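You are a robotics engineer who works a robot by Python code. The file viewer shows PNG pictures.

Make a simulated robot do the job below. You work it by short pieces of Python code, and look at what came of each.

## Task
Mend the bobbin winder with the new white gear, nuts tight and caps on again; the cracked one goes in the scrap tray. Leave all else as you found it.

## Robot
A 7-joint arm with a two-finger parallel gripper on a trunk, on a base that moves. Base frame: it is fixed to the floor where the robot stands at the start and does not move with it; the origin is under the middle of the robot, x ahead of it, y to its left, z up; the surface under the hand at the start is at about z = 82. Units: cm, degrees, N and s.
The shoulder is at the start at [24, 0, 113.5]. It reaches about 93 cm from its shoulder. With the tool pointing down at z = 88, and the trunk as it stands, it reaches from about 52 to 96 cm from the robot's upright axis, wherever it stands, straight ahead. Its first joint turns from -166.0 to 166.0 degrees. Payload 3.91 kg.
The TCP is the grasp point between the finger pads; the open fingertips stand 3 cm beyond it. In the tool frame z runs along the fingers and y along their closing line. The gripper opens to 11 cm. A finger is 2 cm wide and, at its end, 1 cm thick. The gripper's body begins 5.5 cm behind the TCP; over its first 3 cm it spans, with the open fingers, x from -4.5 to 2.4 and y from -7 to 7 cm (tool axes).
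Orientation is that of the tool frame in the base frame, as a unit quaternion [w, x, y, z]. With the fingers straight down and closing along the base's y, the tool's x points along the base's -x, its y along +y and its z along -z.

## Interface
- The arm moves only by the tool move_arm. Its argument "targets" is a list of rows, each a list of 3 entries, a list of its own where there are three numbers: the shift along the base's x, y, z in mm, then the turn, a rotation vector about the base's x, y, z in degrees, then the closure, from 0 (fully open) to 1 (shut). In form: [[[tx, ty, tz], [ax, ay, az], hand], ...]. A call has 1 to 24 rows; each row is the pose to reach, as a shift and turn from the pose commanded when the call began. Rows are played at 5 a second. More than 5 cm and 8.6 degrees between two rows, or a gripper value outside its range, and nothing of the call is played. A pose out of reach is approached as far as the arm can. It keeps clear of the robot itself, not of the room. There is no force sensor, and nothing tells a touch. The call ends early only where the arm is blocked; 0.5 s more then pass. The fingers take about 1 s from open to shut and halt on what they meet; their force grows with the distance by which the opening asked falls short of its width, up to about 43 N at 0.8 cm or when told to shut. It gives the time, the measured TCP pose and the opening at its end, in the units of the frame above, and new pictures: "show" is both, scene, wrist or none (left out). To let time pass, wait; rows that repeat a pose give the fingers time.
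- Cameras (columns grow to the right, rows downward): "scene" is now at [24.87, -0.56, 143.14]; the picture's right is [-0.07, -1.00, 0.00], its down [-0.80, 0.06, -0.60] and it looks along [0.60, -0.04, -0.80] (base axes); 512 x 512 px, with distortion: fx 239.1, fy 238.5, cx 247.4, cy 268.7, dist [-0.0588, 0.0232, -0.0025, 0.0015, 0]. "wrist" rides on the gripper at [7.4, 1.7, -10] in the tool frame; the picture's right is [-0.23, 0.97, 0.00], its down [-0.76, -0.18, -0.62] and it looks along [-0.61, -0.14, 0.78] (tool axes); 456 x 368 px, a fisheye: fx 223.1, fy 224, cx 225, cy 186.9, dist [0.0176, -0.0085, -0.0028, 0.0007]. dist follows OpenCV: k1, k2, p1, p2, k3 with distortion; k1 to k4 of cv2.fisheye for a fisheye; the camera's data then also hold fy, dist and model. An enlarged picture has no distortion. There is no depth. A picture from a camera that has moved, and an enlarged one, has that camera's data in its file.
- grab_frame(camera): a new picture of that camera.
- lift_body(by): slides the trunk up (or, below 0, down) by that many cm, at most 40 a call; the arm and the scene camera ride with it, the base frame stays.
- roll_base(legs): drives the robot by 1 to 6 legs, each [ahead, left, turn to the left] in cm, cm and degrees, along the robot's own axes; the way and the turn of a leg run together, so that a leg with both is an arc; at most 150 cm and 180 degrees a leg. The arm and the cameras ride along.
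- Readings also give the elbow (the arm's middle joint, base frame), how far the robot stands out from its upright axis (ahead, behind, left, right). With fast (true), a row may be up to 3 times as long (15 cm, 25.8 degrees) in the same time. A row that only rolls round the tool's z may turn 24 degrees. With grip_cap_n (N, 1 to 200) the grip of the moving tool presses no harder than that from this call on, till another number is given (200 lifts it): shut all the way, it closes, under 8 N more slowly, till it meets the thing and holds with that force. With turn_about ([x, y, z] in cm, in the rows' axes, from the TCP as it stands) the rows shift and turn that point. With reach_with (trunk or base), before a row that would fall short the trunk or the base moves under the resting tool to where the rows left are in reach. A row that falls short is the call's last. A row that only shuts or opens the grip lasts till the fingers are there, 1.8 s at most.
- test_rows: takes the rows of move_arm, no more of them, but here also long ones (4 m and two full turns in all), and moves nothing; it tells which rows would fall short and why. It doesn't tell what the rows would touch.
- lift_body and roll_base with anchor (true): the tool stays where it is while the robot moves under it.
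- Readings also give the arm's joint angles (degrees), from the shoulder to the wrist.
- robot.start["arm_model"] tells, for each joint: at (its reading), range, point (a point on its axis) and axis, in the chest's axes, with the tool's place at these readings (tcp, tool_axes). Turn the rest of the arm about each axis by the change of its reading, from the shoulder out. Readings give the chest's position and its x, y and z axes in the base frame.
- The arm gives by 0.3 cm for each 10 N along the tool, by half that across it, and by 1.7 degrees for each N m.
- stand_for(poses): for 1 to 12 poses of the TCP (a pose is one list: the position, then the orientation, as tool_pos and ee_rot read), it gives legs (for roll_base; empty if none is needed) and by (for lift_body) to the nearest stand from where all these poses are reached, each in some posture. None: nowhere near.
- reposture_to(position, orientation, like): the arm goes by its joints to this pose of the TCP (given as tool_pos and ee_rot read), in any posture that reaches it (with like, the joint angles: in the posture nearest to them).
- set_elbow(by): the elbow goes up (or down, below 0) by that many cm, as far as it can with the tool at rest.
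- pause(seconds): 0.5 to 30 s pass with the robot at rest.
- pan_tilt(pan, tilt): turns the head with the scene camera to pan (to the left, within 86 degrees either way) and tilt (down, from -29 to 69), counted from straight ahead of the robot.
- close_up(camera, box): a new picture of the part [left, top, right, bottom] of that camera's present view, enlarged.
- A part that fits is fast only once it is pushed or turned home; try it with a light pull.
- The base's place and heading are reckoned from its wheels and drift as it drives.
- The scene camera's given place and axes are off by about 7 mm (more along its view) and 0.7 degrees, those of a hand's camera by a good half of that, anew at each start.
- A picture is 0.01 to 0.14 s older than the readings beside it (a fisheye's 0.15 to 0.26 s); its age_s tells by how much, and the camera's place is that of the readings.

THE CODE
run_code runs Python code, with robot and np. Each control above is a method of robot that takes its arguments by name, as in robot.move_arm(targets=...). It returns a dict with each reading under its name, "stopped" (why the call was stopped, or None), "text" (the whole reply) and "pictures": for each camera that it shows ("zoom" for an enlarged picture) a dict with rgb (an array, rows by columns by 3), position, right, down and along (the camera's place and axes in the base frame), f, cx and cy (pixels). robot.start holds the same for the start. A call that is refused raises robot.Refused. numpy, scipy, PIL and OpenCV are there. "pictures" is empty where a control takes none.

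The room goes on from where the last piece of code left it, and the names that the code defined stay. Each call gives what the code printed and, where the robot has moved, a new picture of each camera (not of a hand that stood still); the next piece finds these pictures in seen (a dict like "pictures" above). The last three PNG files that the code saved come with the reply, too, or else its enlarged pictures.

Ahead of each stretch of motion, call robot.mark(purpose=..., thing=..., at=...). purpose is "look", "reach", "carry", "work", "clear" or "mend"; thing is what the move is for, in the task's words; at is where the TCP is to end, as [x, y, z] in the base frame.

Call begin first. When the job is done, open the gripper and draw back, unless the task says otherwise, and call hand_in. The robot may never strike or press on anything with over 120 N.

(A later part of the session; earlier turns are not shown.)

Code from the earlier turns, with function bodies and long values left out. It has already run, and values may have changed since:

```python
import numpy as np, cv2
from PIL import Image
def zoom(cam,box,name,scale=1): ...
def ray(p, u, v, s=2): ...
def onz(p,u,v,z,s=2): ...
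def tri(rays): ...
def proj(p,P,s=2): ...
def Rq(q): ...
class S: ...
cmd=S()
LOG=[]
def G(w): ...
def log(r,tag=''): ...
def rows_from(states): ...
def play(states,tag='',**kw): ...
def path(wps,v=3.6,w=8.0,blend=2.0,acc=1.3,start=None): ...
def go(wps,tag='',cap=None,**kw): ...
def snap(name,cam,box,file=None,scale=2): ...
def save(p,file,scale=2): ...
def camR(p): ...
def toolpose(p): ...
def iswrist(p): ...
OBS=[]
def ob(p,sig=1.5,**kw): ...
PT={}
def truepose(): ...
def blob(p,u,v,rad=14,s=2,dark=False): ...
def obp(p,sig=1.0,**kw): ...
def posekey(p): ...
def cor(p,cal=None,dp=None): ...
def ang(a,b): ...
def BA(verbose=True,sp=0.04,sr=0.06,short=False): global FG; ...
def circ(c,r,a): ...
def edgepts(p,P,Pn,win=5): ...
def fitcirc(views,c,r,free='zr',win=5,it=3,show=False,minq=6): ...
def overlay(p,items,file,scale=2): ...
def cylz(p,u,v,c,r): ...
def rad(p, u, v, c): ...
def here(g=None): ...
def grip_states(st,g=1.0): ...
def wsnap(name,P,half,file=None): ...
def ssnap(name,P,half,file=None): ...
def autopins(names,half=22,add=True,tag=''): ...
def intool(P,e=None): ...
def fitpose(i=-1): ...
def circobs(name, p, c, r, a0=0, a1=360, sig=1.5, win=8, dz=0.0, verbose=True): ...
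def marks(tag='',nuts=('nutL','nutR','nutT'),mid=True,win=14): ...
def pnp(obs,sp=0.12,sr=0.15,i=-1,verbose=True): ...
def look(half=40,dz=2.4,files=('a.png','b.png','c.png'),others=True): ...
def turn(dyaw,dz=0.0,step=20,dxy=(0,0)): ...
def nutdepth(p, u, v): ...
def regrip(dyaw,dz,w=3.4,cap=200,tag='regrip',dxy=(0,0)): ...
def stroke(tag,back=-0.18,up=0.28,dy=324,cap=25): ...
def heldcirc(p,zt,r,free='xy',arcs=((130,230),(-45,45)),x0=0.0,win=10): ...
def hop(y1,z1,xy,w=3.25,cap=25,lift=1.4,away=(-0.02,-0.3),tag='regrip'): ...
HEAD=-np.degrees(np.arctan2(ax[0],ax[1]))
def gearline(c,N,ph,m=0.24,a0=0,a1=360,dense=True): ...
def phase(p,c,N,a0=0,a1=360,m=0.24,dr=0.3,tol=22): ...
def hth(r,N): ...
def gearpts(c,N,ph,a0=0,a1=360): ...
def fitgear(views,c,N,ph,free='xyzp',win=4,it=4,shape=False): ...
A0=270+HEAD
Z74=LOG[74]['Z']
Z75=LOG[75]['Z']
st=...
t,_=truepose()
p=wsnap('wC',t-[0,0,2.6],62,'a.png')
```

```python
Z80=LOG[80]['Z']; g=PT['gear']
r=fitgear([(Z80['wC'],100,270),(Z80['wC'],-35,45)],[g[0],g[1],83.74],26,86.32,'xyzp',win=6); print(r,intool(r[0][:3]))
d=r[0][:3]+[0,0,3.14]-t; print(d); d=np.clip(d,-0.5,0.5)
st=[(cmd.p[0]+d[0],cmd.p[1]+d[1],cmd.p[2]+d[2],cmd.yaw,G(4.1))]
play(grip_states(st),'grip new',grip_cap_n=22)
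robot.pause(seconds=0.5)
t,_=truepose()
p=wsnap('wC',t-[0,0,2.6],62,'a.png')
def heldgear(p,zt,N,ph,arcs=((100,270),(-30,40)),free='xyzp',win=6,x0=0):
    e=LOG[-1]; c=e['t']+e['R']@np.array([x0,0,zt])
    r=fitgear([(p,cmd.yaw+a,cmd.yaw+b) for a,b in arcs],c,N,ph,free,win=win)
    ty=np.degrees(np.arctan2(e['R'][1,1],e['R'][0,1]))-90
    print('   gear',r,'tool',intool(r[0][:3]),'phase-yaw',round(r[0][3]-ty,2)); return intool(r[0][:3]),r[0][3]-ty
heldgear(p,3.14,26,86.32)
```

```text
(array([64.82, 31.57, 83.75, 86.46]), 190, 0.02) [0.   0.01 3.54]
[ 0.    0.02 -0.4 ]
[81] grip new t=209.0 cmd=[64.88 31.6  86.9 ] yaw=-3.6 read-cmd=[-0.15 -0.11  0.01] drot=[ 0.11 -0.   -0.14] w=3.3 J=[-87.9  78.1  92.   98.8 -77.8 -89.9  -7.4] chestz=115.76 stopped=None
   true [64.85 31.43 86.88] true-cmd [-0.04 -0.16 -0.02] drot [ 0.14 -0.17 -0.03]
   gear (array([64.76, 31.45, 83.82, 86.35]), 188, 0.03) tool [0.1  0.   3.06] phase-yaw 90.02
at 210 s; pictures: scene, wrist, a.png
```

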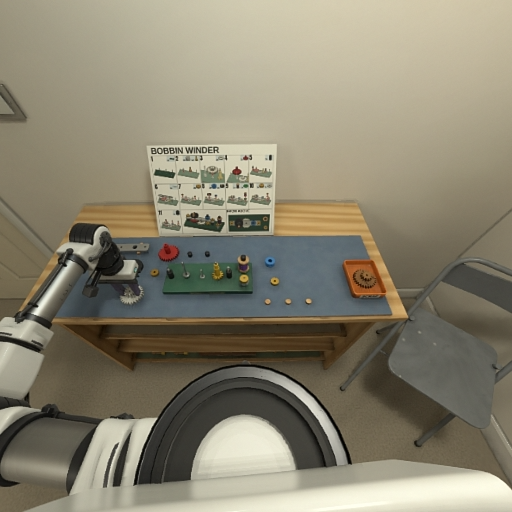

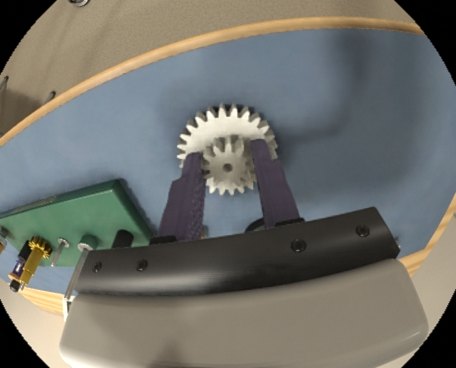

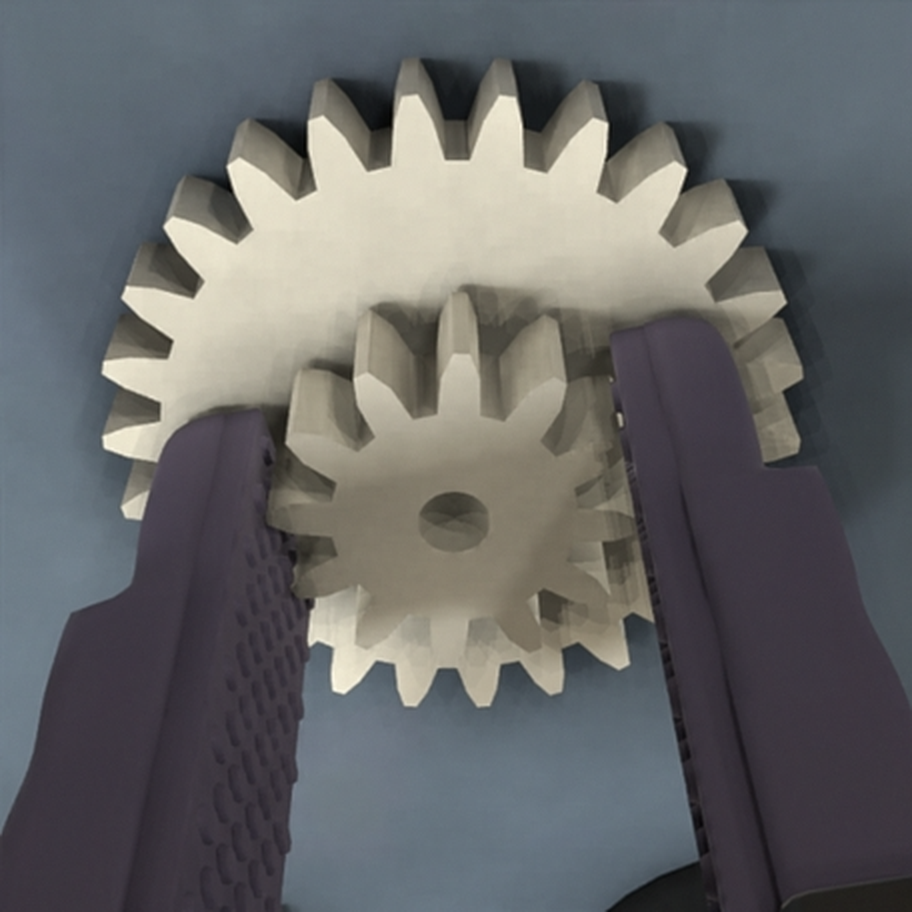

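```python
robot.mark(purpose='carry',thing='new white gear',at=[69.1,10.17,88.7])
st=path([(64.88,31.6,89,HEAD,1,1.2),(65.3,29.8,97.5,HEAD,1,2.8),(69.2,10.27,97.5,HEAD,1,2.8),(69.2,10.27,95,HEAD,1,1.2),(69.2,10.27,92.6,HEAD,1,0.8)],blend=1.2)
play(st,'new gear above pin')
robot.pause(seconds=0.5)
t,_=truepose()
p=wsnap('wC',t-[0,0,2.6],62,'a.png'); gt,gp=heldgear(p,3.06,26,86.32,x0=0.1)
p=wsnap('wL',[69.5,17,90.3],40,'b.png'); print(proj(cor(p),[PT['pinC'],PT['nutL']]))
p=wsnap('wR',[68.6,3.8,89.3],42,'c.png'); print(proj(cor(p),[PT['pinB'],PT['nutR']]))
```

```text
[82] new gear above pin t=213.3 cmd=[69.2  10.27 92.6 ] yaw=-3.6 read-cmd=[-0.11 -0.02  0.02] drot=[ 0.11 -0.   -0.14] w=3.28 J=[-68.6  81.   88.2 111.6 -82.2 -95.  -38.8] chestz=115.97 stopped=None
   true [69.16 10.3  92.42] true-cmd [-0.04  0.03 -0.18] drot [ 0.16 -0.01 -0.04]
   gear (array([69.07, 10.31, 89.34, 86.35]), 187, 0.06) tool [ 0.09 -0.    3.07] phase-yaw 90.03
[[159.08 645.75]
 [716.82 343.35]]
[[613.54 616.75]
 [294.05 500.7 ]]
at 214 s; pictures: scene, wrist, a.png, b.png, c.png
```

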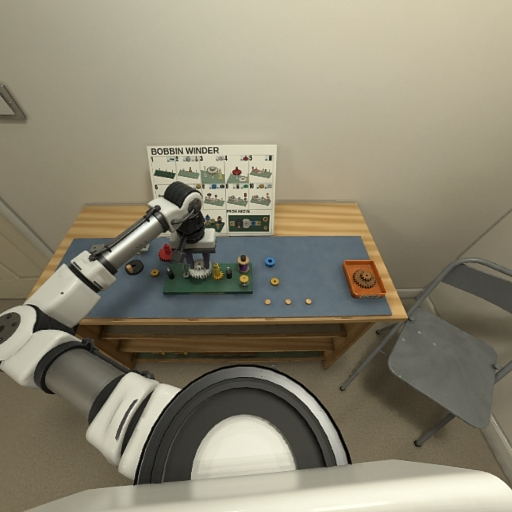

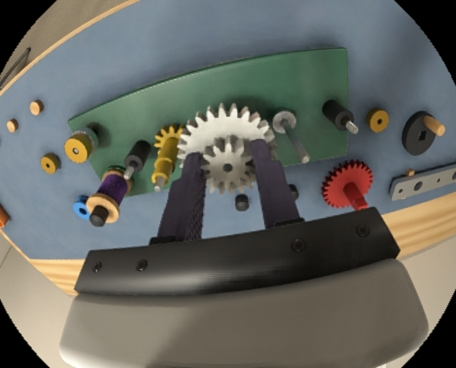

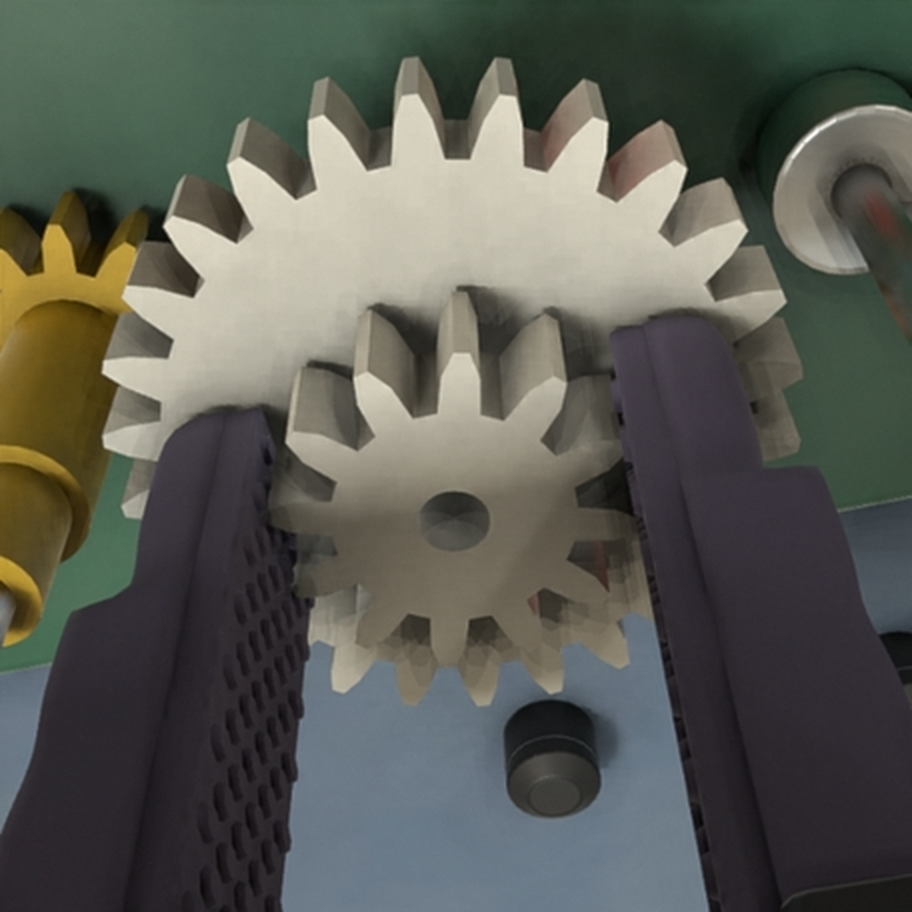

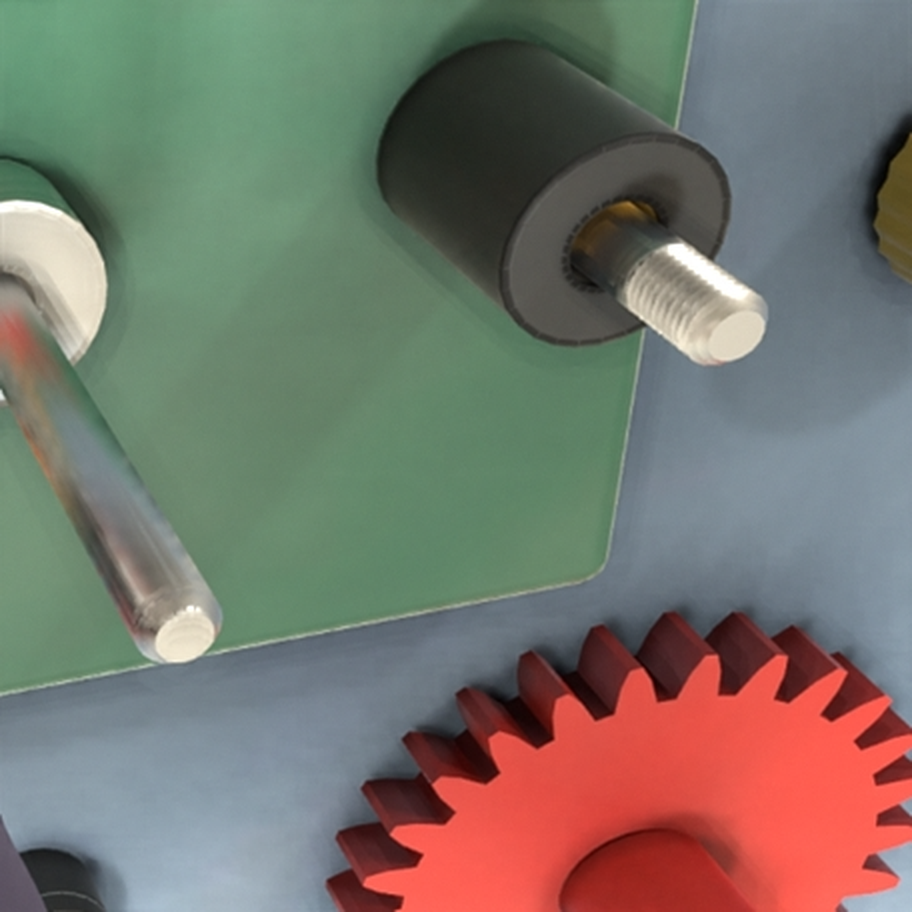

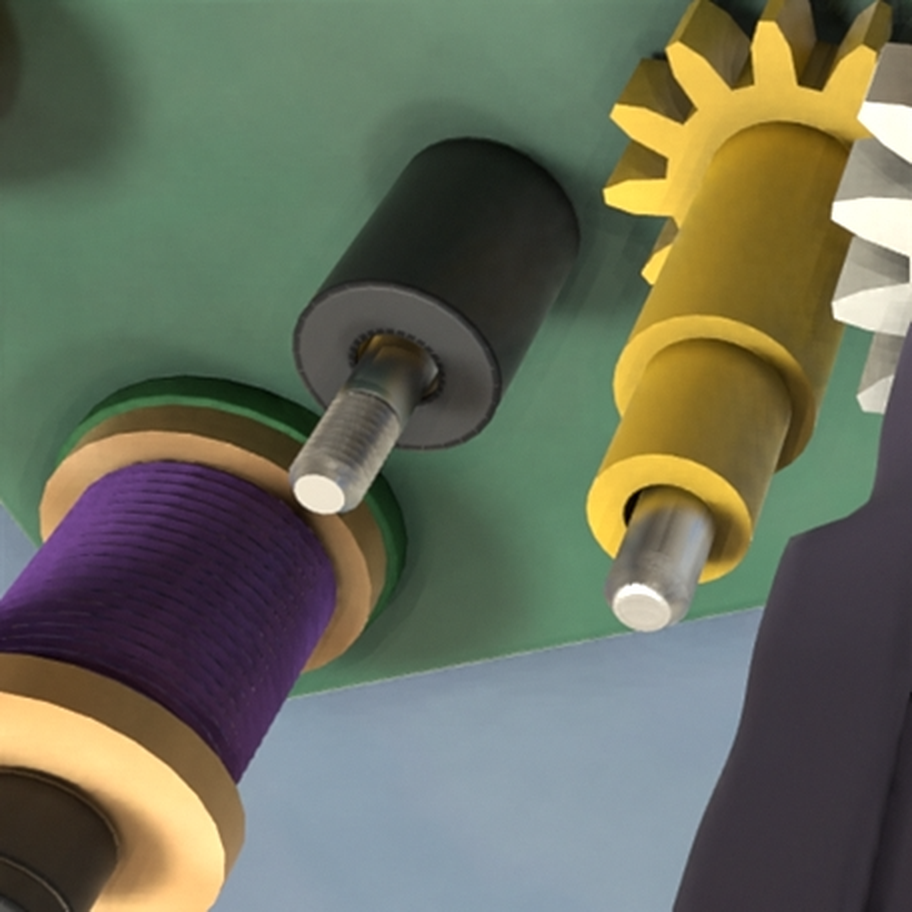

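```python
Z82=LOG[82]['Z']
ob(Z74['wC'],1.5,mid=(467,577)); ob(Z74['wL'],2,pinC=(152,672),nutL=(765,286)); ob(Z74['wR'],2,pinB=(750,571),nutR=(359,339))
ob(Z75['wC'],1.5,mid=(451,577)); ob(Z75['wL'],2,pinC=(147,669),nutL=(774,275)); ob(Z75['wR'],2,pinB=(750,562),nutR=(367,331))
ob(Z82['wL'],2,pinC=(184,638),nutL=(736,336)); ob(Z82['wR'],2,pinB=(641,609),nutR=(319,493))
p=wsnap('wT',PT['nutT'],22,'a.png'); u,v=proj(cor(p),PT['nutT'])[0]; print(u,v); obp(p,2,nutT=(u+15,v-8))
BA(sp=0.09,sr=0.1,short=True); t=fitpose(82)
gt,gp=heldgear(Z82['wC'],3.06,26,86.32,x0=0.1)
gc=LOG[82]['t']+LOG[82]['R']@(gt+[0,0,1]); print('gear bottom',gc,'to pin',PT['mid']-gc)
Bc=PT['pinB']; print(fitgear([(Z82['wR'],150,300)],[Bc[0],Bc[1],85.62],12,281.7,'xyp'))
fitpose(75); e=LOG[75]; r=fitgear([(Z75['wC'],96,266),(Z75['wC'],-34,36)],[69.0,10.2,85.62],26,A0,'xyzp'); print('old gear',r,intool(r[0][:3],e))
```

```text
506.2717233571634 483.1667278890245
nutT (np.float64(521.2717233571634), np.float64(475.1667278890245)) 531.2 473.3 23.0
w [-0.12  0.01  0.19 -0.17 -0.22 -0.37] [0.08 0.06 0.06 0.02 0.04 0.05]
s [ 0.15  0.33  0.22 -0.34 -0.29  0.88] [0.15 0.14 0.09 0.17 0.18 0.16]
fg [0.97 3.  ] [0.01 0.05] {'s1': 7.56, 's2': 3.42, 'w0': 11.19, 'w1': 7.59, 'w12': 4.58, 'w2': 3.81, 'w7': 3.19}
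capB [68.69  5.43 92.33] [0.03 0.03 0.07]
capC [69.32 14.99 92.31] [0.03 0.02 0.07]
capS [70.9  -2.65 90.96] [0.03 0.04 0.07]
gear [64.76 31.52 85.15] [0.04 0.04 0.07]
mid [69.02 10.2  87.9 ] [0.02 0.02 0.06]
nutL [69.63 19.78 89.13] [0.02 0.02 0.06]
nutR [68.5   1.92 89.12] [0.03 0.04 0.06]
nutT [65.1  -2.48 87.72] [0.03 0.04 0.07]
pinB [68.72  5.41 91.62] [0.03 0.03 0.06]
pinC [69.33 14.99 91.61] [0.02 0.02 0.06]
pkB [79.07  9.06 84.26] [0.1  0.04 0.16]
pkC [79.4  14.99 84.19] [0.13 0.04 0.19]
chi2 100.12430487464079 dof 254
  big capC [296 351] [3.83 0.36]
   fit 82 [69.15 10.14 92.47] fit-cmd [-0.05 -0.13 -0.13] drot [ 0.2  -0.07  0.  ]
   gear (array([69.06, 10.15, 89.4 , 86.39]), 180, 0.02) tool [ 0.09 -0.    3.07] phase-yaw 90.03
gear bottom [69.07 10.15 88.4 ] to pin [-0.04  0.05 -0.5 ]
(array([ 68.7 ,   5.4 ,  85.62, 281.9 ]), 51, 0.23)
   fit 75 [69.08 10.23 88.76] fit-cmd [-0.06 -0.11 -0.14] drot [ 0.18 -0.02 -0.08]
old gear (array([ 69.04,  10.24,  85.57, 266.32]), 179, 0.03) [ 0.04 -0.    3.19]
at 214 s; pictures: a.png
```

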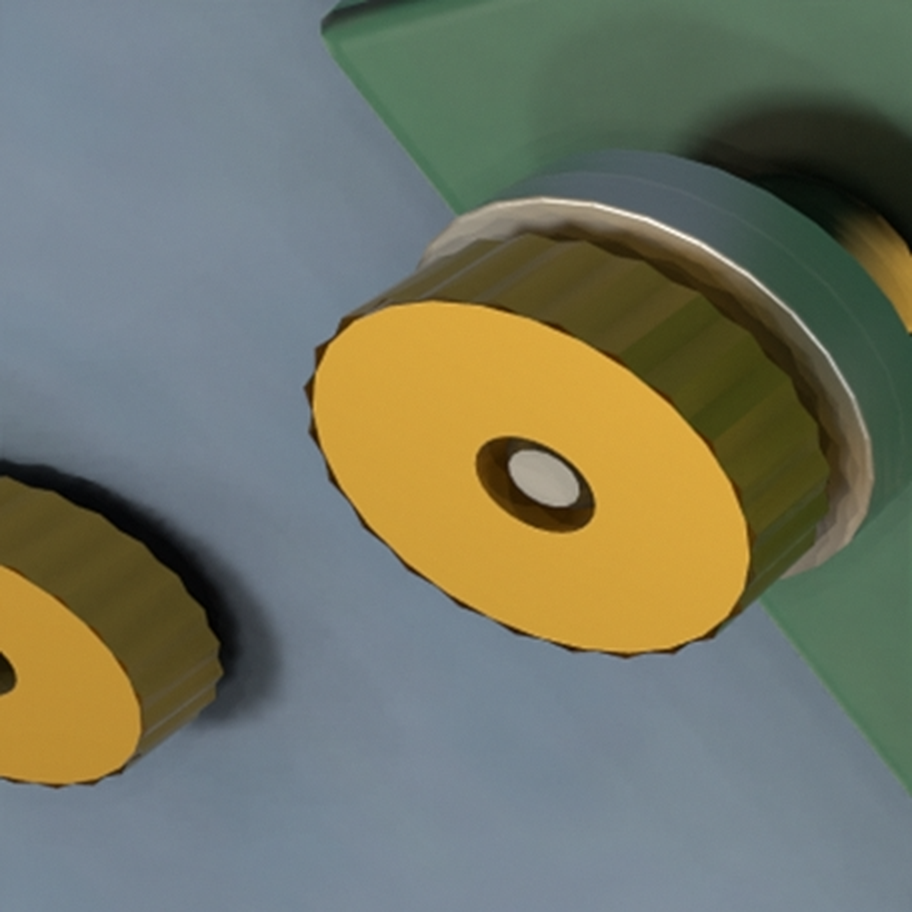

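```python
OBS.pop(); ob(Z82['wT'],2,nutT=(544,478))
BA(sp=0.09,sr=0.1,verbose=False); t=fitpose(82)
gc=LOG[82]['t']+LOG[82]['R']@(gt+[0,0,1]); d=PT['mid']-gc; print(d)
x,y=cmd.p[0]+d[0],cmd.p[1]+d[1]
robot.mark(purpose='work',thing='new white gear',at=[69.1,10.2,88.7])
play([(x,y,92.45,HEAD,1),(x,y,92.2,HEAD,1),(x,y,91.95,HEAD,1),(x,y,91.7,HEAD,1),(x,y,91.5,HEAD,1)],'onto pin')
robot.pause(seconds=0.5)
def tip(name,P,half=14,file=None,win=16,r=0.19):
    """finds the flat tip of a pin near its expected place; returns the observation"""
    p=wsnap('t_'+name,P,half,file); q=cor(p); u,v=proj(q,P,1)[0]
    im=p['rgb'].astype(float); best=None
    a=np.arange(0,360,12.); ring=lambda rr: proj(q,circ(P,rr,a),1)-[u,v]
    r0,r1,r2=ring(r*0.5),ring(r*0.88),ring(r*1.15)
    for du in np.arange(-win,win+.1,1.0):
        for dv in np.arange(-win,win+.1,1.0):
            S=lambda R: im[np.clip((R[:,1]+v+dv).round().astype(int),0,455),np.clip((R[:,0]+u+du).round().astype(int),0,455)]
            c0,c1,c2=S(r0),S(r1),S(r2); m=np.median(c0,0)
            sc=np.minimum(np.linalg.norm(c2-m,axis=1),45).mean()-1.5*np.minimum(np.linalg.norm(c1-m,axis=1),45).mean()-1.5*np.minimum(np.linalg.norm(c0-m,axis=1),45).mean()
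            if best is None or sc>best[0]: best=(sc,du,dv)
    U,V=(u+best[1]+0.5)*2-0.5,(v+best[2]+0.5)*2-0.5
    return (P,p,U,V,3.0),best[0]
def fixpose(names,half=16,win=40,show='t.png',minsc=3):
    t,_=truepose(); obs=[];ims=[]
    for n in names:
        o,sc=tip(n,PT[n],half,win=win); im=o[1]['rgb'].copy()
        cv2.circle(im,(int(o[2]/2),int(o[3]/2)),3,(255,0,255) if sc>minsc else (255,0,0),-1); ims.append(cv2.resize(im,(228,228),interpolation=cv2.INTER_AREA))
        print('   tip',n,round(sc,1),end=';')
        if sc>minsc: obs.append(o)
    print()
    if show: Image.fromarray(np.hstack(ims)).save(show)
    return pnp(obs)
t=fixpose(['pinC','nutL','pinB','nutR','nutT'])
p=wsnap('wC',t-[0,0,2.6],62,'a.png'); gt,gp=heldgear(p,3.06,26,86.32,x0=0.1)
gc=LOG[-1]['t']+LOG[-1]['R']@(gt+[0,0,1]); print('gear bottom',gc,'to pin',PT['mid']-gc)
```

```text
fit 82 [69.13 10.14 92.49] fit-cmd [-0.07 -0.13 -0.11] drot [ 0.12 -0.   -0.1 ]
[-0.02  0.05 -0.52]
[83] onto pin t=215.1 cmd=[69.18 10.32 91.5 ] yaw=-3.6 read-cmd=[-0.05 -0.01 -0.02] drot=[ 0.11 -0.   -0.14] w=3.28 J=[-68.8  81.4  89.5 111.5 -82.1 -93.7 -38.7] chestz=115.51 stopped=None
   true [69.15 10.25 91.49] true-cmd [-0.02 -0.07 -0.01] drot [ 0.17 -0.11 -0.06]
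   tip pinC 13.3;   tip nutL 34.4;   tip pinB 18.1;   tip nutR 37.3;   tip nutT 30.3;
   pnp [-0.01  0.07 -0.06 -0.02 -0.03 -0.09] res [-0.33  0.83  0.22 -0.16  0.59 -1.25 -0.17 -0.26 -0.39  0.78]
   fit -1 [69.12 10.2  91.39] fit-cmd [-0.06 -0.11 -0.11] drot [ 0.16 -0.03 -0.11]
   gear (array([69.04, 10.22, 88.32, 86.27]), 188, 0.01) tool [ 0.08 -0.    3.07] phase-yaw 90.03
gear bottom [69.04 10.22 87.32] to pin [-0.02 -0.02  0.58]
at 216 s; pictures: scene, wrist, t.png, a.png
```

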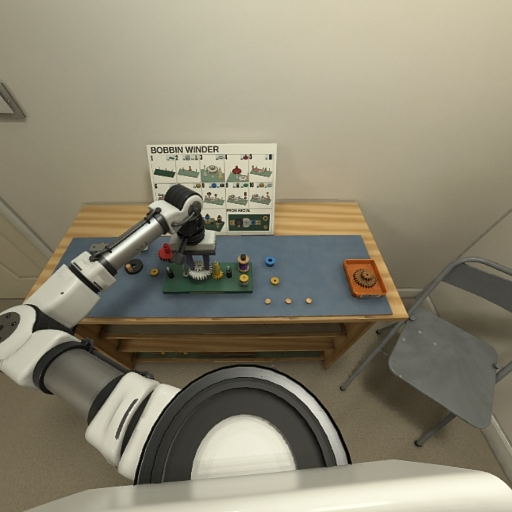

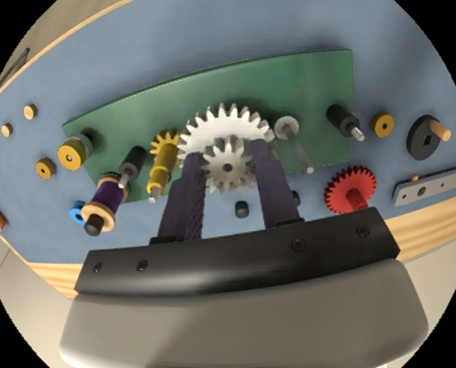

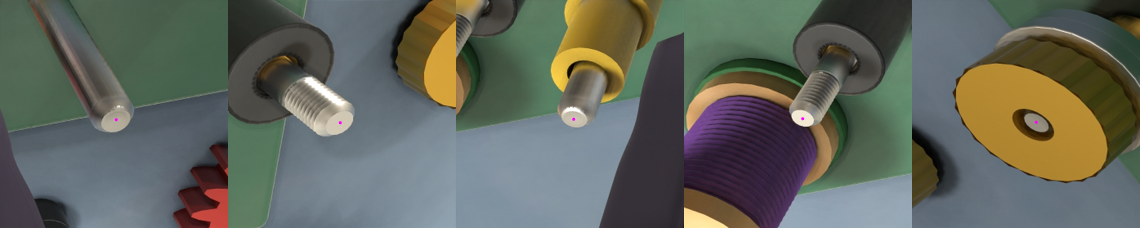

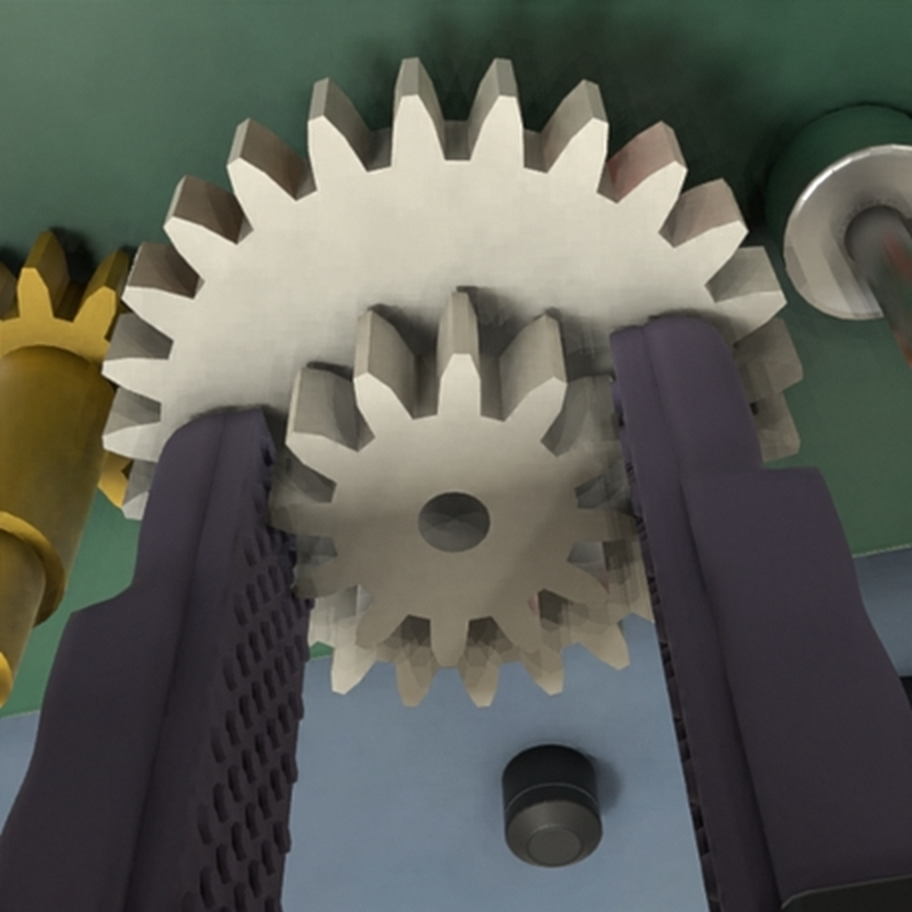

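```python
x,y=cmd.p[0]-0.02,cmd.p[1]-0.01
e=go([(x,y,90.1,HEAD,1,0.5),(x,y,89.4,HEAD,1,0.25)],'into mesh',blend=0.1)
robot.pause(seconds=0.5)
t=fixpose(['pinC','nutL','pinB','nutR','nutT'])
p=wsnap('wC',t-[0,0,2.6],62,'a.png'); gt,gp=heldgear(p,3.06,26,86.32,x0=0.1)
gc=LOG[-1]['t']+LOG[-1]['R']@(gt+[0,0,1]); print('gear bottom',gc,'to pin',PT['mid']-gc)
```

```text
[84] into mesh t=217.2 cmd=[69.16 10.31 89.4 ] yaw=-3.6 read-cmd=[-0.2   0.01  0.03] drot=[ 0.    0.   -0.14] w=3.28 J=[-69.   79.6  91.5 111.1 -79.7 -92.3 -38.3] chestz=115.51 stopped=None
   true [69.02 10.26 89.27] true-cmd [-0.13 -0.04 -0.13] drot [-0.03 -0.05 -0.05]
   tip pinC 5.0;   tip nutL 33.2;   tip pinB 27.0;   tip nutR 38.1;   tip nutT 27.2;
   pnp [ 0.05 -0.01 -0.1   0.07 -0.04 -0.03] res [-0.22  0.58  0.18  0.03  0.03 -1.43  0.48  0.88 -0.45  0.07]
   fit -1 [69.1  10.22 89.24] fit-cmd [-0.06 -0.08 -0.16] drot [ 0.02 -0.06 -0.14]
   gear (array([69.01, 10.23, 86.18, 86.27]), 188, 0.01) tool [ 0.09 -0.    3.06] phase-yaw 90.06
gear bottom [69.01 10.23 85.18] to pin [ 0.01 -0.03  2.72]
at 218 s; pictures: scene, wrist, t.png, a.png
```

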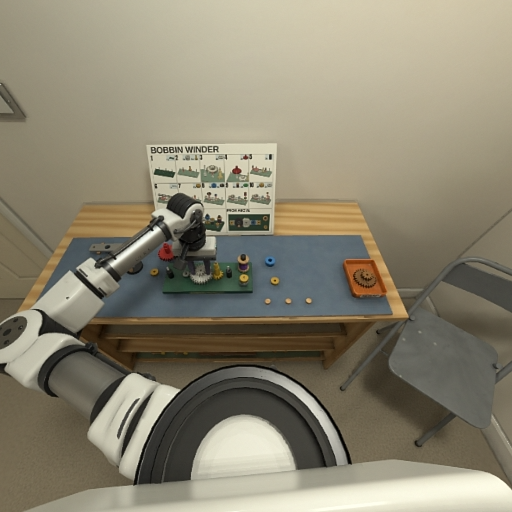

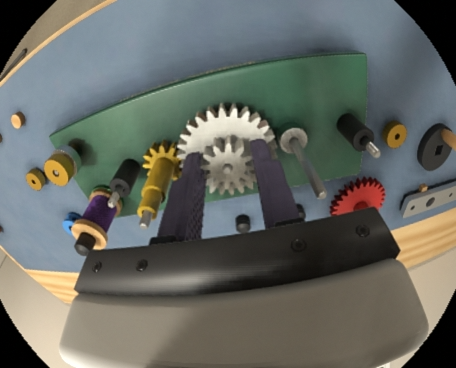

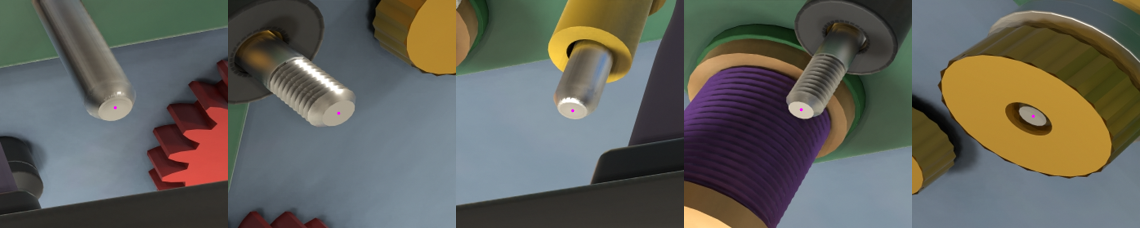

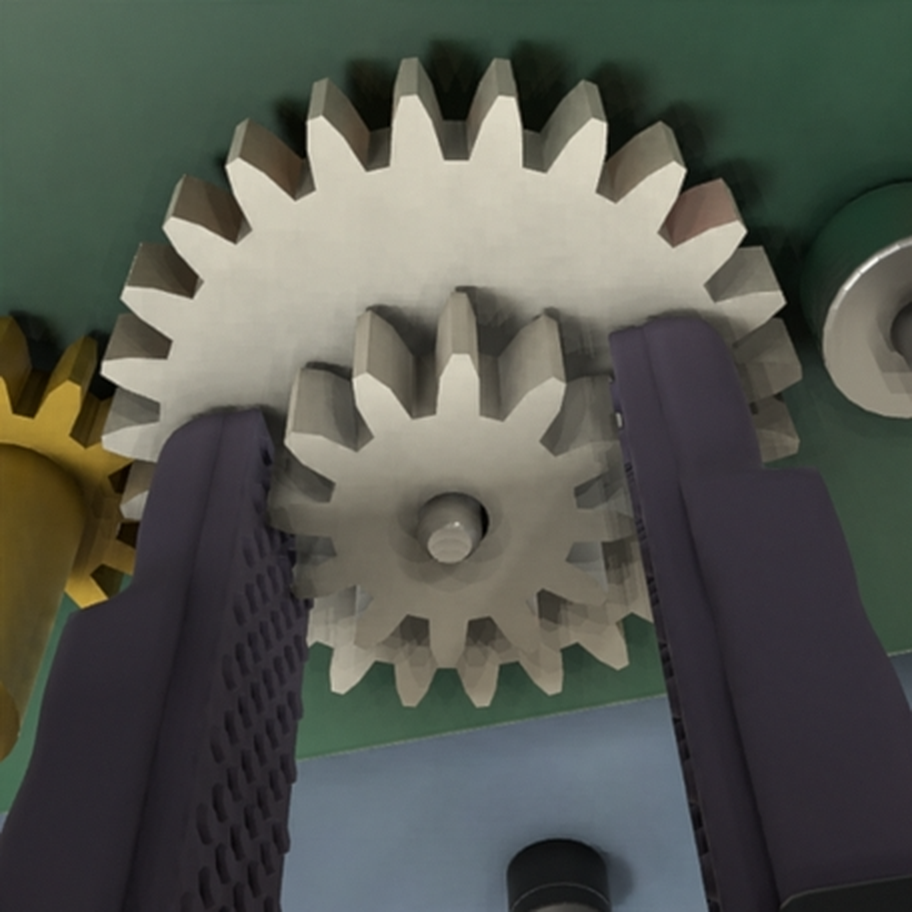

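```python
import inspect
robot.mark(purpose='carry',thing='new white gear',at=[69.16,10.31,88.8])
go([(69.16,10.31,88.8,HEAD,1.0,0.5)],'white seat')
robot.pause(seconds=0.5)
t=look(half=70,dz=3.0)
t=fixpose(['pinC','nutL','pinB','nutR'])
```

```text
[85] white seat t=218.3 cmd=[69.16 10.31 88.8 ] yaw=-3.6 read-cmd=[-0.12  0.01 -0.02] drot=[ 0.11 -0.   -0.14] w=3.28 J=[-69.   79.2  92.  110.9 -79.  -92.  -38.3] chestz=115.52 stopped=None
   true [69.14 10.31 88.65] true-cmd [-0.02 -0.   -0.15] drot [0.2  0.03 0.01]
   true [69.14 10.31 88.65] true-cmd [-0.02 -0.   -0.15] drot [0.2  0.03 0.01]
   tip pinC 2.5;   tip nutL 33.1;   tip pinB 23.5;   tip nutR 38.9;
   pnp [-0.   -0.05 -0.05 -0.05 -0.09 -0.01] res [ 0.11  0.21 -0.14 -0.97 -0.05  0.89]
   fit -1 [69.09 10.21 88.65] fit-cmd [-0.07 -0.1  -0.15] drot [ 0.2  -0.02 -0.04]
at 219 s; pictures: scene, wrist, a.png, t.png
```

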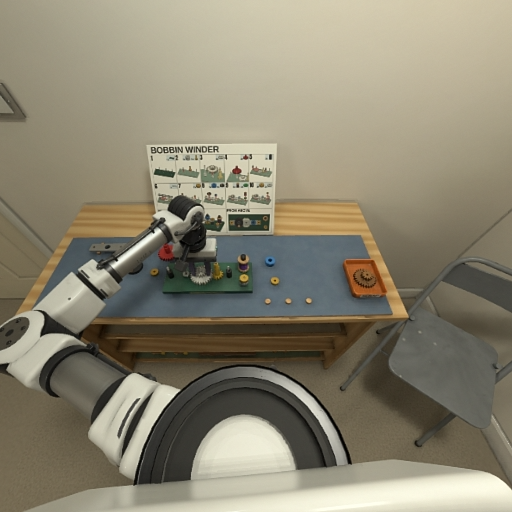

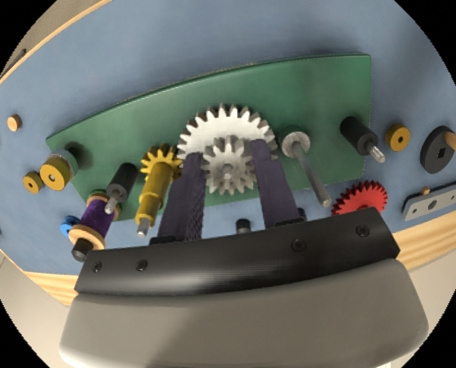

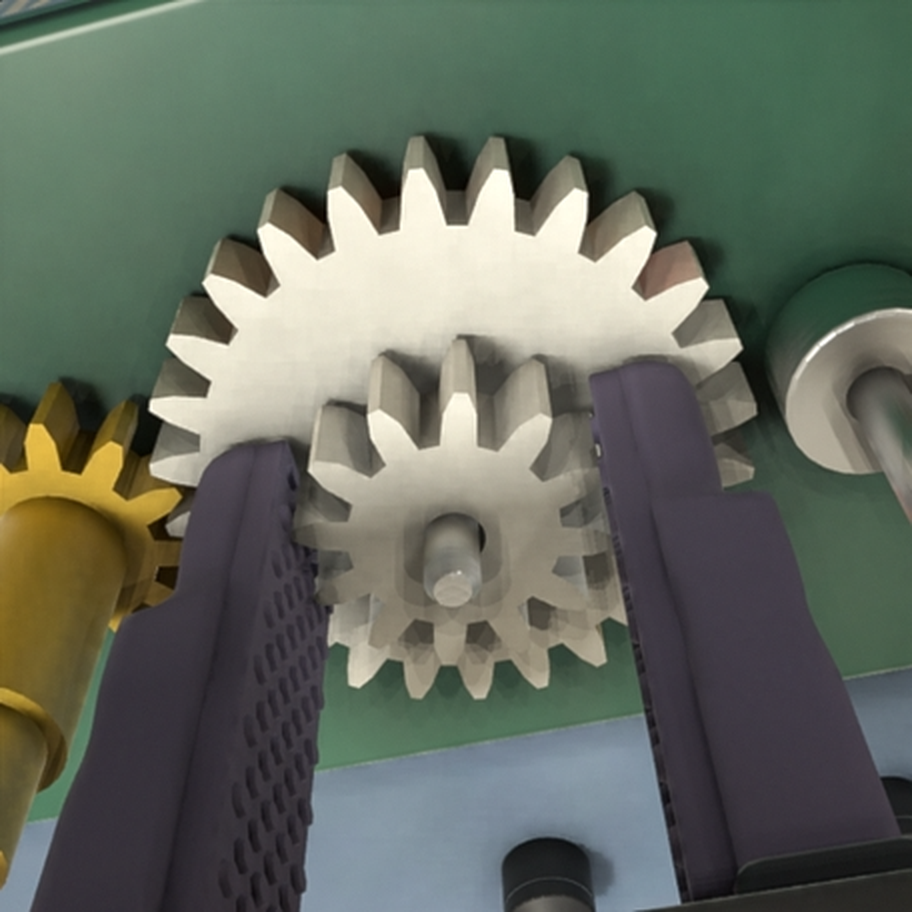

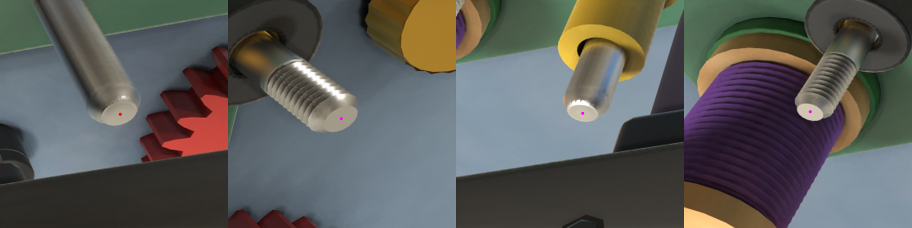

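```python
p=LOG[-1]['Z']['wC']
print(heldgear(p,3.05,26,266.36))
robot.mark(purpose='clear',thing='new white gear',at=[69.16,10.31,96.0])
play([here(G(4.3))],'open')
st=path([(69.16,10.31,96.6,HEAD,G(4.3),2.5),(80.4,22.3,96.6,HEAD,G(3.2)),(80.4,22.3,91.6,HEAD,G(3.2),2.0)],blend=1.5)
k=next(i for i,s in enumerate(st) if s[2]>95.0)
print(len(st),k)
robot.mark(purpose='reach',thing='red gear',at=[80.4,22.3,87.15])
play(st,'to red')
robot.pause(seconds=0.5)
t,_=truepose()
p=wsnap('red',[80.45,22.35,84.5],60,'a.png')
print(fitgear([(p,HEAD+100,HEAD+260)],[80.45,22.35,83.8],26,A0,'xyzp',win=10))
```

```text
gear (array([ 69.01,  10.22,  85.58, 266.34]), 187, 0.02) tool [ 0.09 -0.    3.06] phase-yaw 270.02
(array([ 0.09, -0.  ,  3.06]), np.float64(270.0229472507805))
[86] open t=219.6 cmd=[69.16 10.31 88.8 ] yaw=-3.6 read-cmd=[-0.13  0.02 -0.07] drot=[ 0.11 -0.   -0.14] w=4.28 J=[-69.   79.1  92.1 110.9 -79.  -92.  -38.2] chestz=115.51 stopped=None
12 3
[87] to red t=222.4 cmd=[80.4 22.3 91.6] yaw=-3.6 read-cmd=[-0.18 -0.05 -0.09] drot=[-0.   -0.11 -0.14] w=3.22 J=[-60.4  82.2  86.2  77.7 -81.5 -91.9 -13.3] chestz=116.0 stopped=None
   true [80.27 22.1  91.44] true-cmd [-0.13 -0.2  -0.16] drot [ 0.05 -0.19 -0.05]
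(array([ 80.51,  22.32,  83.79, 266.52]), 132, 0.01)
at 223 s; pictures: scene, wrist, a.png
```

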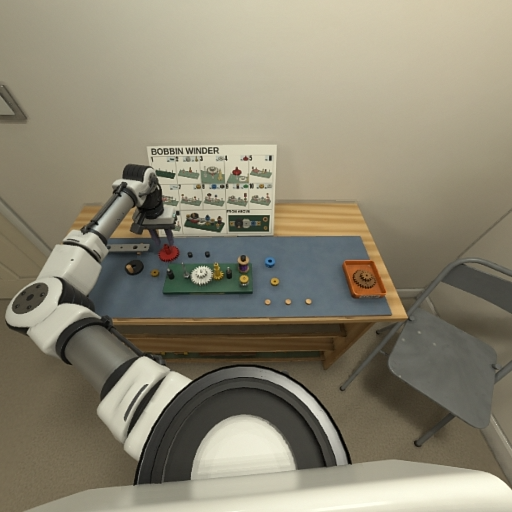

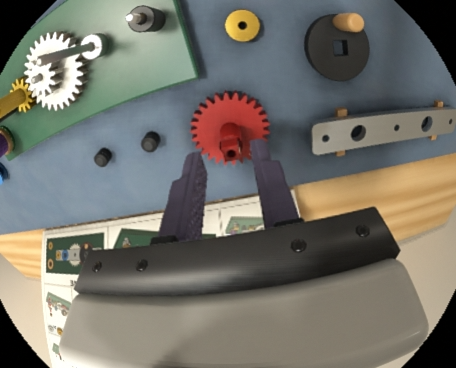

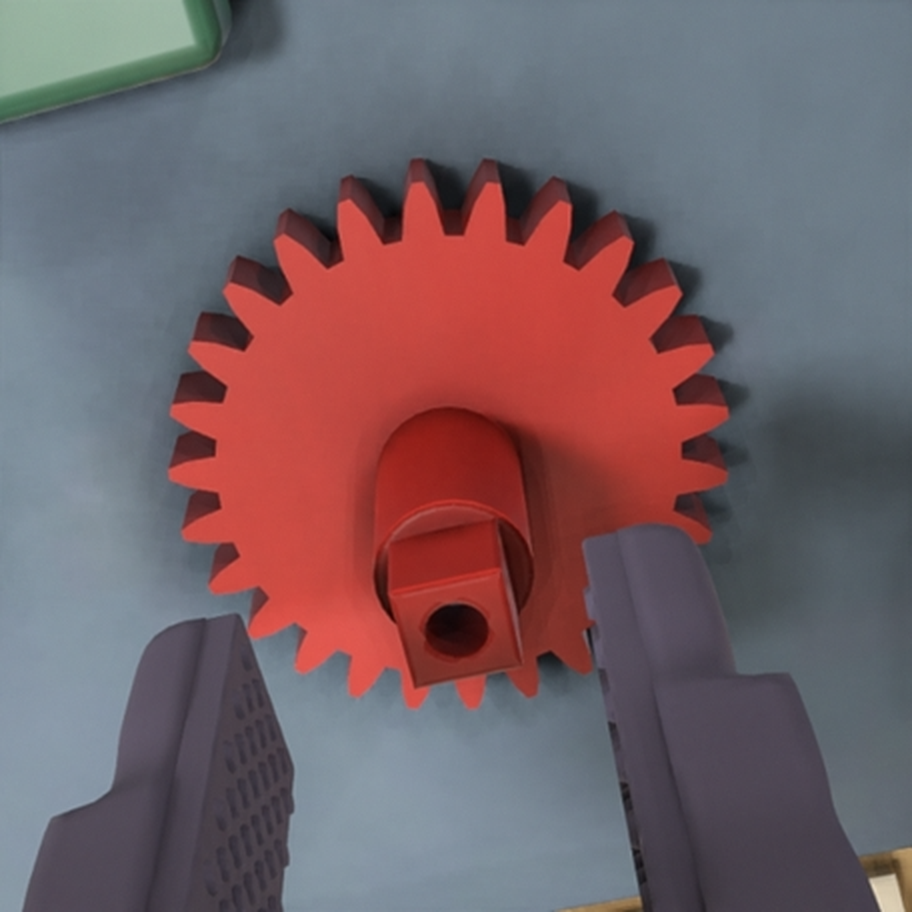

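```python
p=wsnap('white',[69.02,10.2,86.0],50,'b.png')
print(fitgear([(p,-80,60)],[69.02,10.2,85.6],26,A0,'xyp',win=6))
print(fitgear([(p,-100,70)],[69.02,10.2,87.0],12,281.4,'xyp',win=6))
go([(80.58,22.46,89.5,HEAD,G(3.2),2),(80.58,22.46,87.2,HEAD,G(3.2),1.2)],'red down')
play([here(1.0)],'grip red',grip_cap_n=25)
robot.mark(purpose='carry',thing='red gear',at=[69.4,15.09,90.27])
# gear bottom = TCP-4.35 ; pin tip 91.61
go([(80.58,22.46,97.6,HEAD,1.0,3.0),(69.42,15.08,97.6,HEAD,1.0),(69.42,15.08,96.7,HEAD,1.0,1.0)],'red over pin',blend=1.2)
robot.pause(seconds=0.5)
t=look(half=70,dz=3.3)
t=fixpose(['nutL','pinB','nutR','nutT'])
p=LOG[-1]['Z']['wC']
print(heldgear(p,3.35,26,A0))
```

```text
(array([ 69.04,  10.26,  85.6 , 266.36]), 116, 0.12)
(array([ 69.04,  10.27,  87.  , 281.27]), 53, 0.11)
[88] red down t=224.1 cmd=[80.58 22.46 87.2 ] yaw=-3.6 read-cmd=[ 0.04  0.01 -0.23] drot=[-0.   -0.11 -0.14] w=3.22 J=[-59.7  79.2  89.   75.2 -79.2 -88.1 -11.8] chestz=116.03 stopped=None
[89] grip red t=225.3 cmd=[80.58 22.46 87.2 ] yaw=-3.6 read-cmd=[-0.18  0.06 -0.15] drot=[-0.   -0.11 -0.14] w=1.73 J=[-59.8  79.1  88.9  75.4 -79.2 -88.1 -11.9] chestz=116.03 stopped=None
[90] red over pin t=227.9 cmd=[69.42 15.08 96.7 ] yaw=-3.6 read-cmd=[-0.3   0.21  0.03] drot=[-0.   -0.11 -0.14] w=1.73 J=[-72.6  83.9  83.9 108.7 -86.  -97.6 -31.7] chestz=115.99 stopped=None
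   true [69.28 15.38 96.7 ] true-cmd [-0.14  0.3  -0.  ] drot [ 0.1  -0.16 -0.12]
   true [69.28 15.38 96.7 ] true-cmd [-0.14  0.3  -0.  ] drot [ 0.1  -0.16 -0.12]
   tip nutL 2.6;   tip pinB 3.0;   tip nutR 35.8;   tip nutT 29.8;
   pnp [-0.02  0.01 -0.01 -0.03 -0.05  0.  ] res [-0.15 -0.06  0.09  0.05]
   fit -1 [69.25 15.33 96.7 ] fit-cmd [-0.17  0.25 -0.  ] drot [ 0.08 -0.15 -0.13]
   gear (array([ 69.28,  15.33,  93.52, 266.38]), 149, 0.02) tool [-0.02 -0.    3.17] phase-yaw 270.15
(array([-0.02, -0.  ,  3.17]), np.float64(270.15217984470405))
at 228 s; pictures: scene, wrist, b.png, a.png, t.png
```

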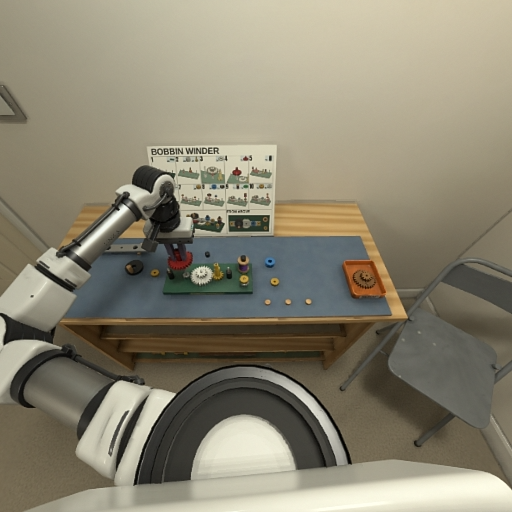

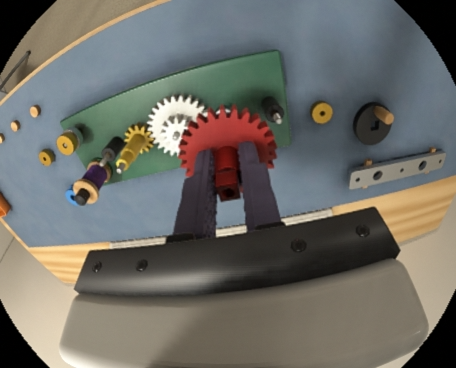

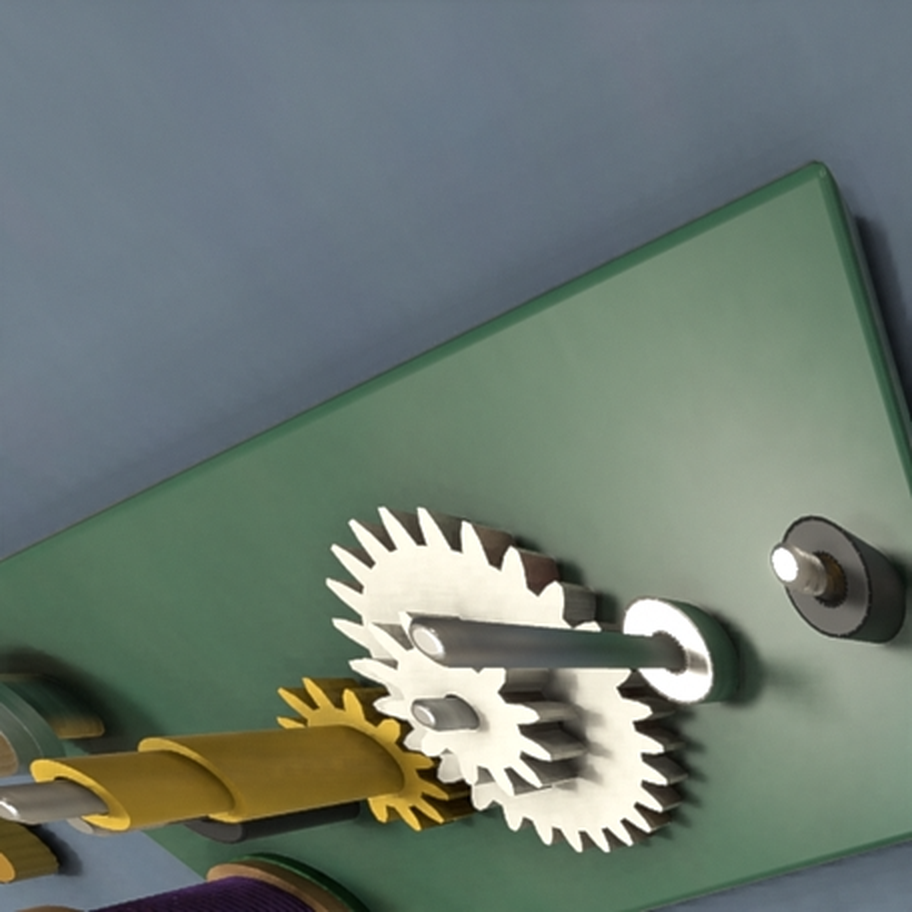

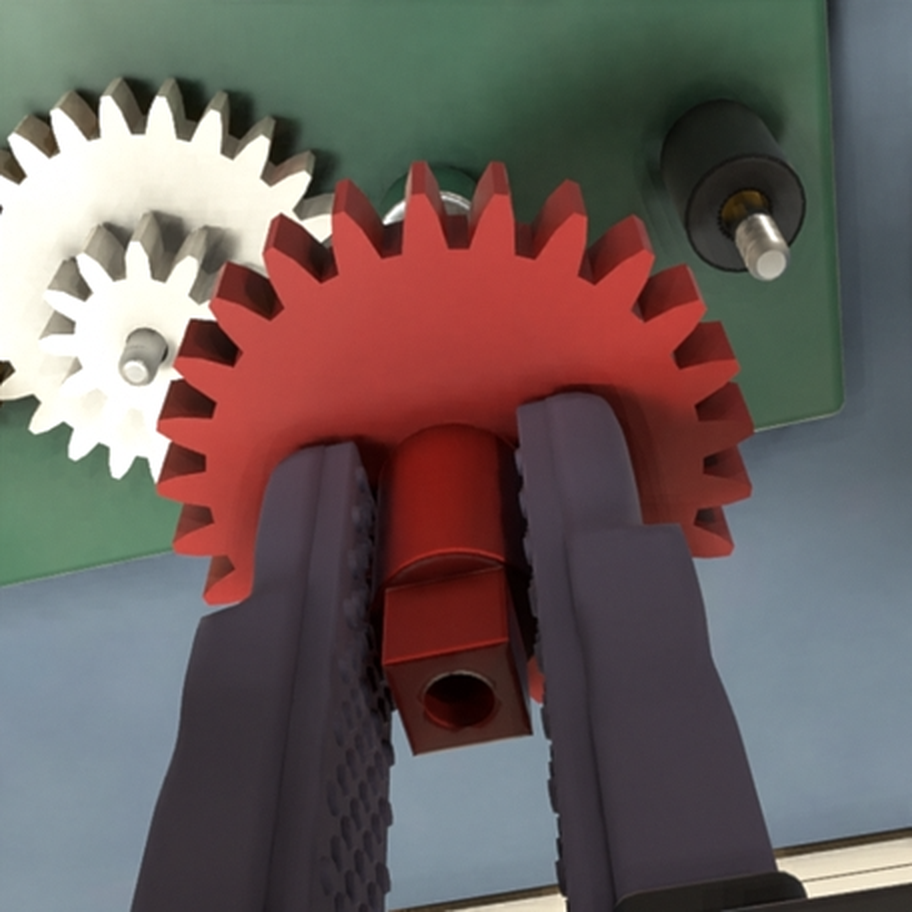

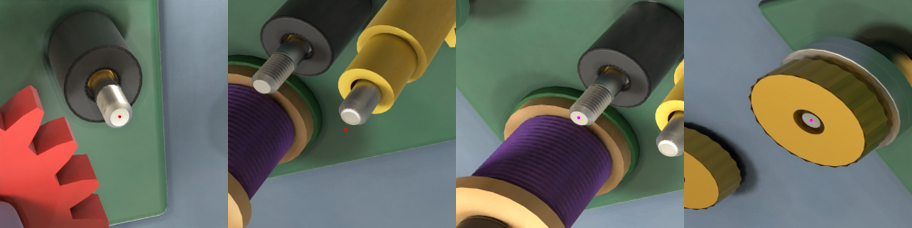

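```python
go([(69.46,14.88,96.2,HEAD,1.0,0.5)],'red align')
robot.pause(seconds=0.5)
t=look(half=70,dz=3.3)
t=fixpose(['nutL','nutR','nutT'],minsc=1)
p=LOG[-1]['Z']['wC']
print(heldgear(p,3.17,26,A0))
```

```text
[91] red align t=229.0 cmd=[69.46 14.88 96.2 ] yaw=-3.6 read-cmd=[-0.11  0.1  -0.01] drot=[ 0.11 -0.23 -0.14] w=1.73 J=[-72.3  83.5  84.3 108.6 -85.5 -97.3 -31.9] chestz=115.99 stopped=None
   true [69.39 15.03 96.11] true-cmd [-0.07  0.15 -0.09] drot [ 0.03 -0.11 -0.07]
   true [69.39 15.03 96.11] true-cmd [-0.07  0.15 -0.09] drot [ 0.03 -0.11 -0.07]
   tip nutL 29.4;   tip nutR 34.1;   tip nutT 29.8;
   pnp [ 0.03  0.   -0.11  0.01 -0.02 -0.03] res [-0.11  0.12  0.22  0.4  -0.11 -0.56]
   fit -1 [69.4  15.   96.08] fit-cmd [-0.06  0.12 -0.12] drot [ 0.06 -0.11 -0.17]
   gear (array([ 69.43,  15.  ,  92.91, 266.33]), 163, 0.04) tool [-0.02 -0.    3.18] phase-yaw 270.15
(array([-0.02, -0.  ,  3.18]), np.float64(270.1455458577671))
at 230 s; pictures: scene, wrist, a.png, t.png
```

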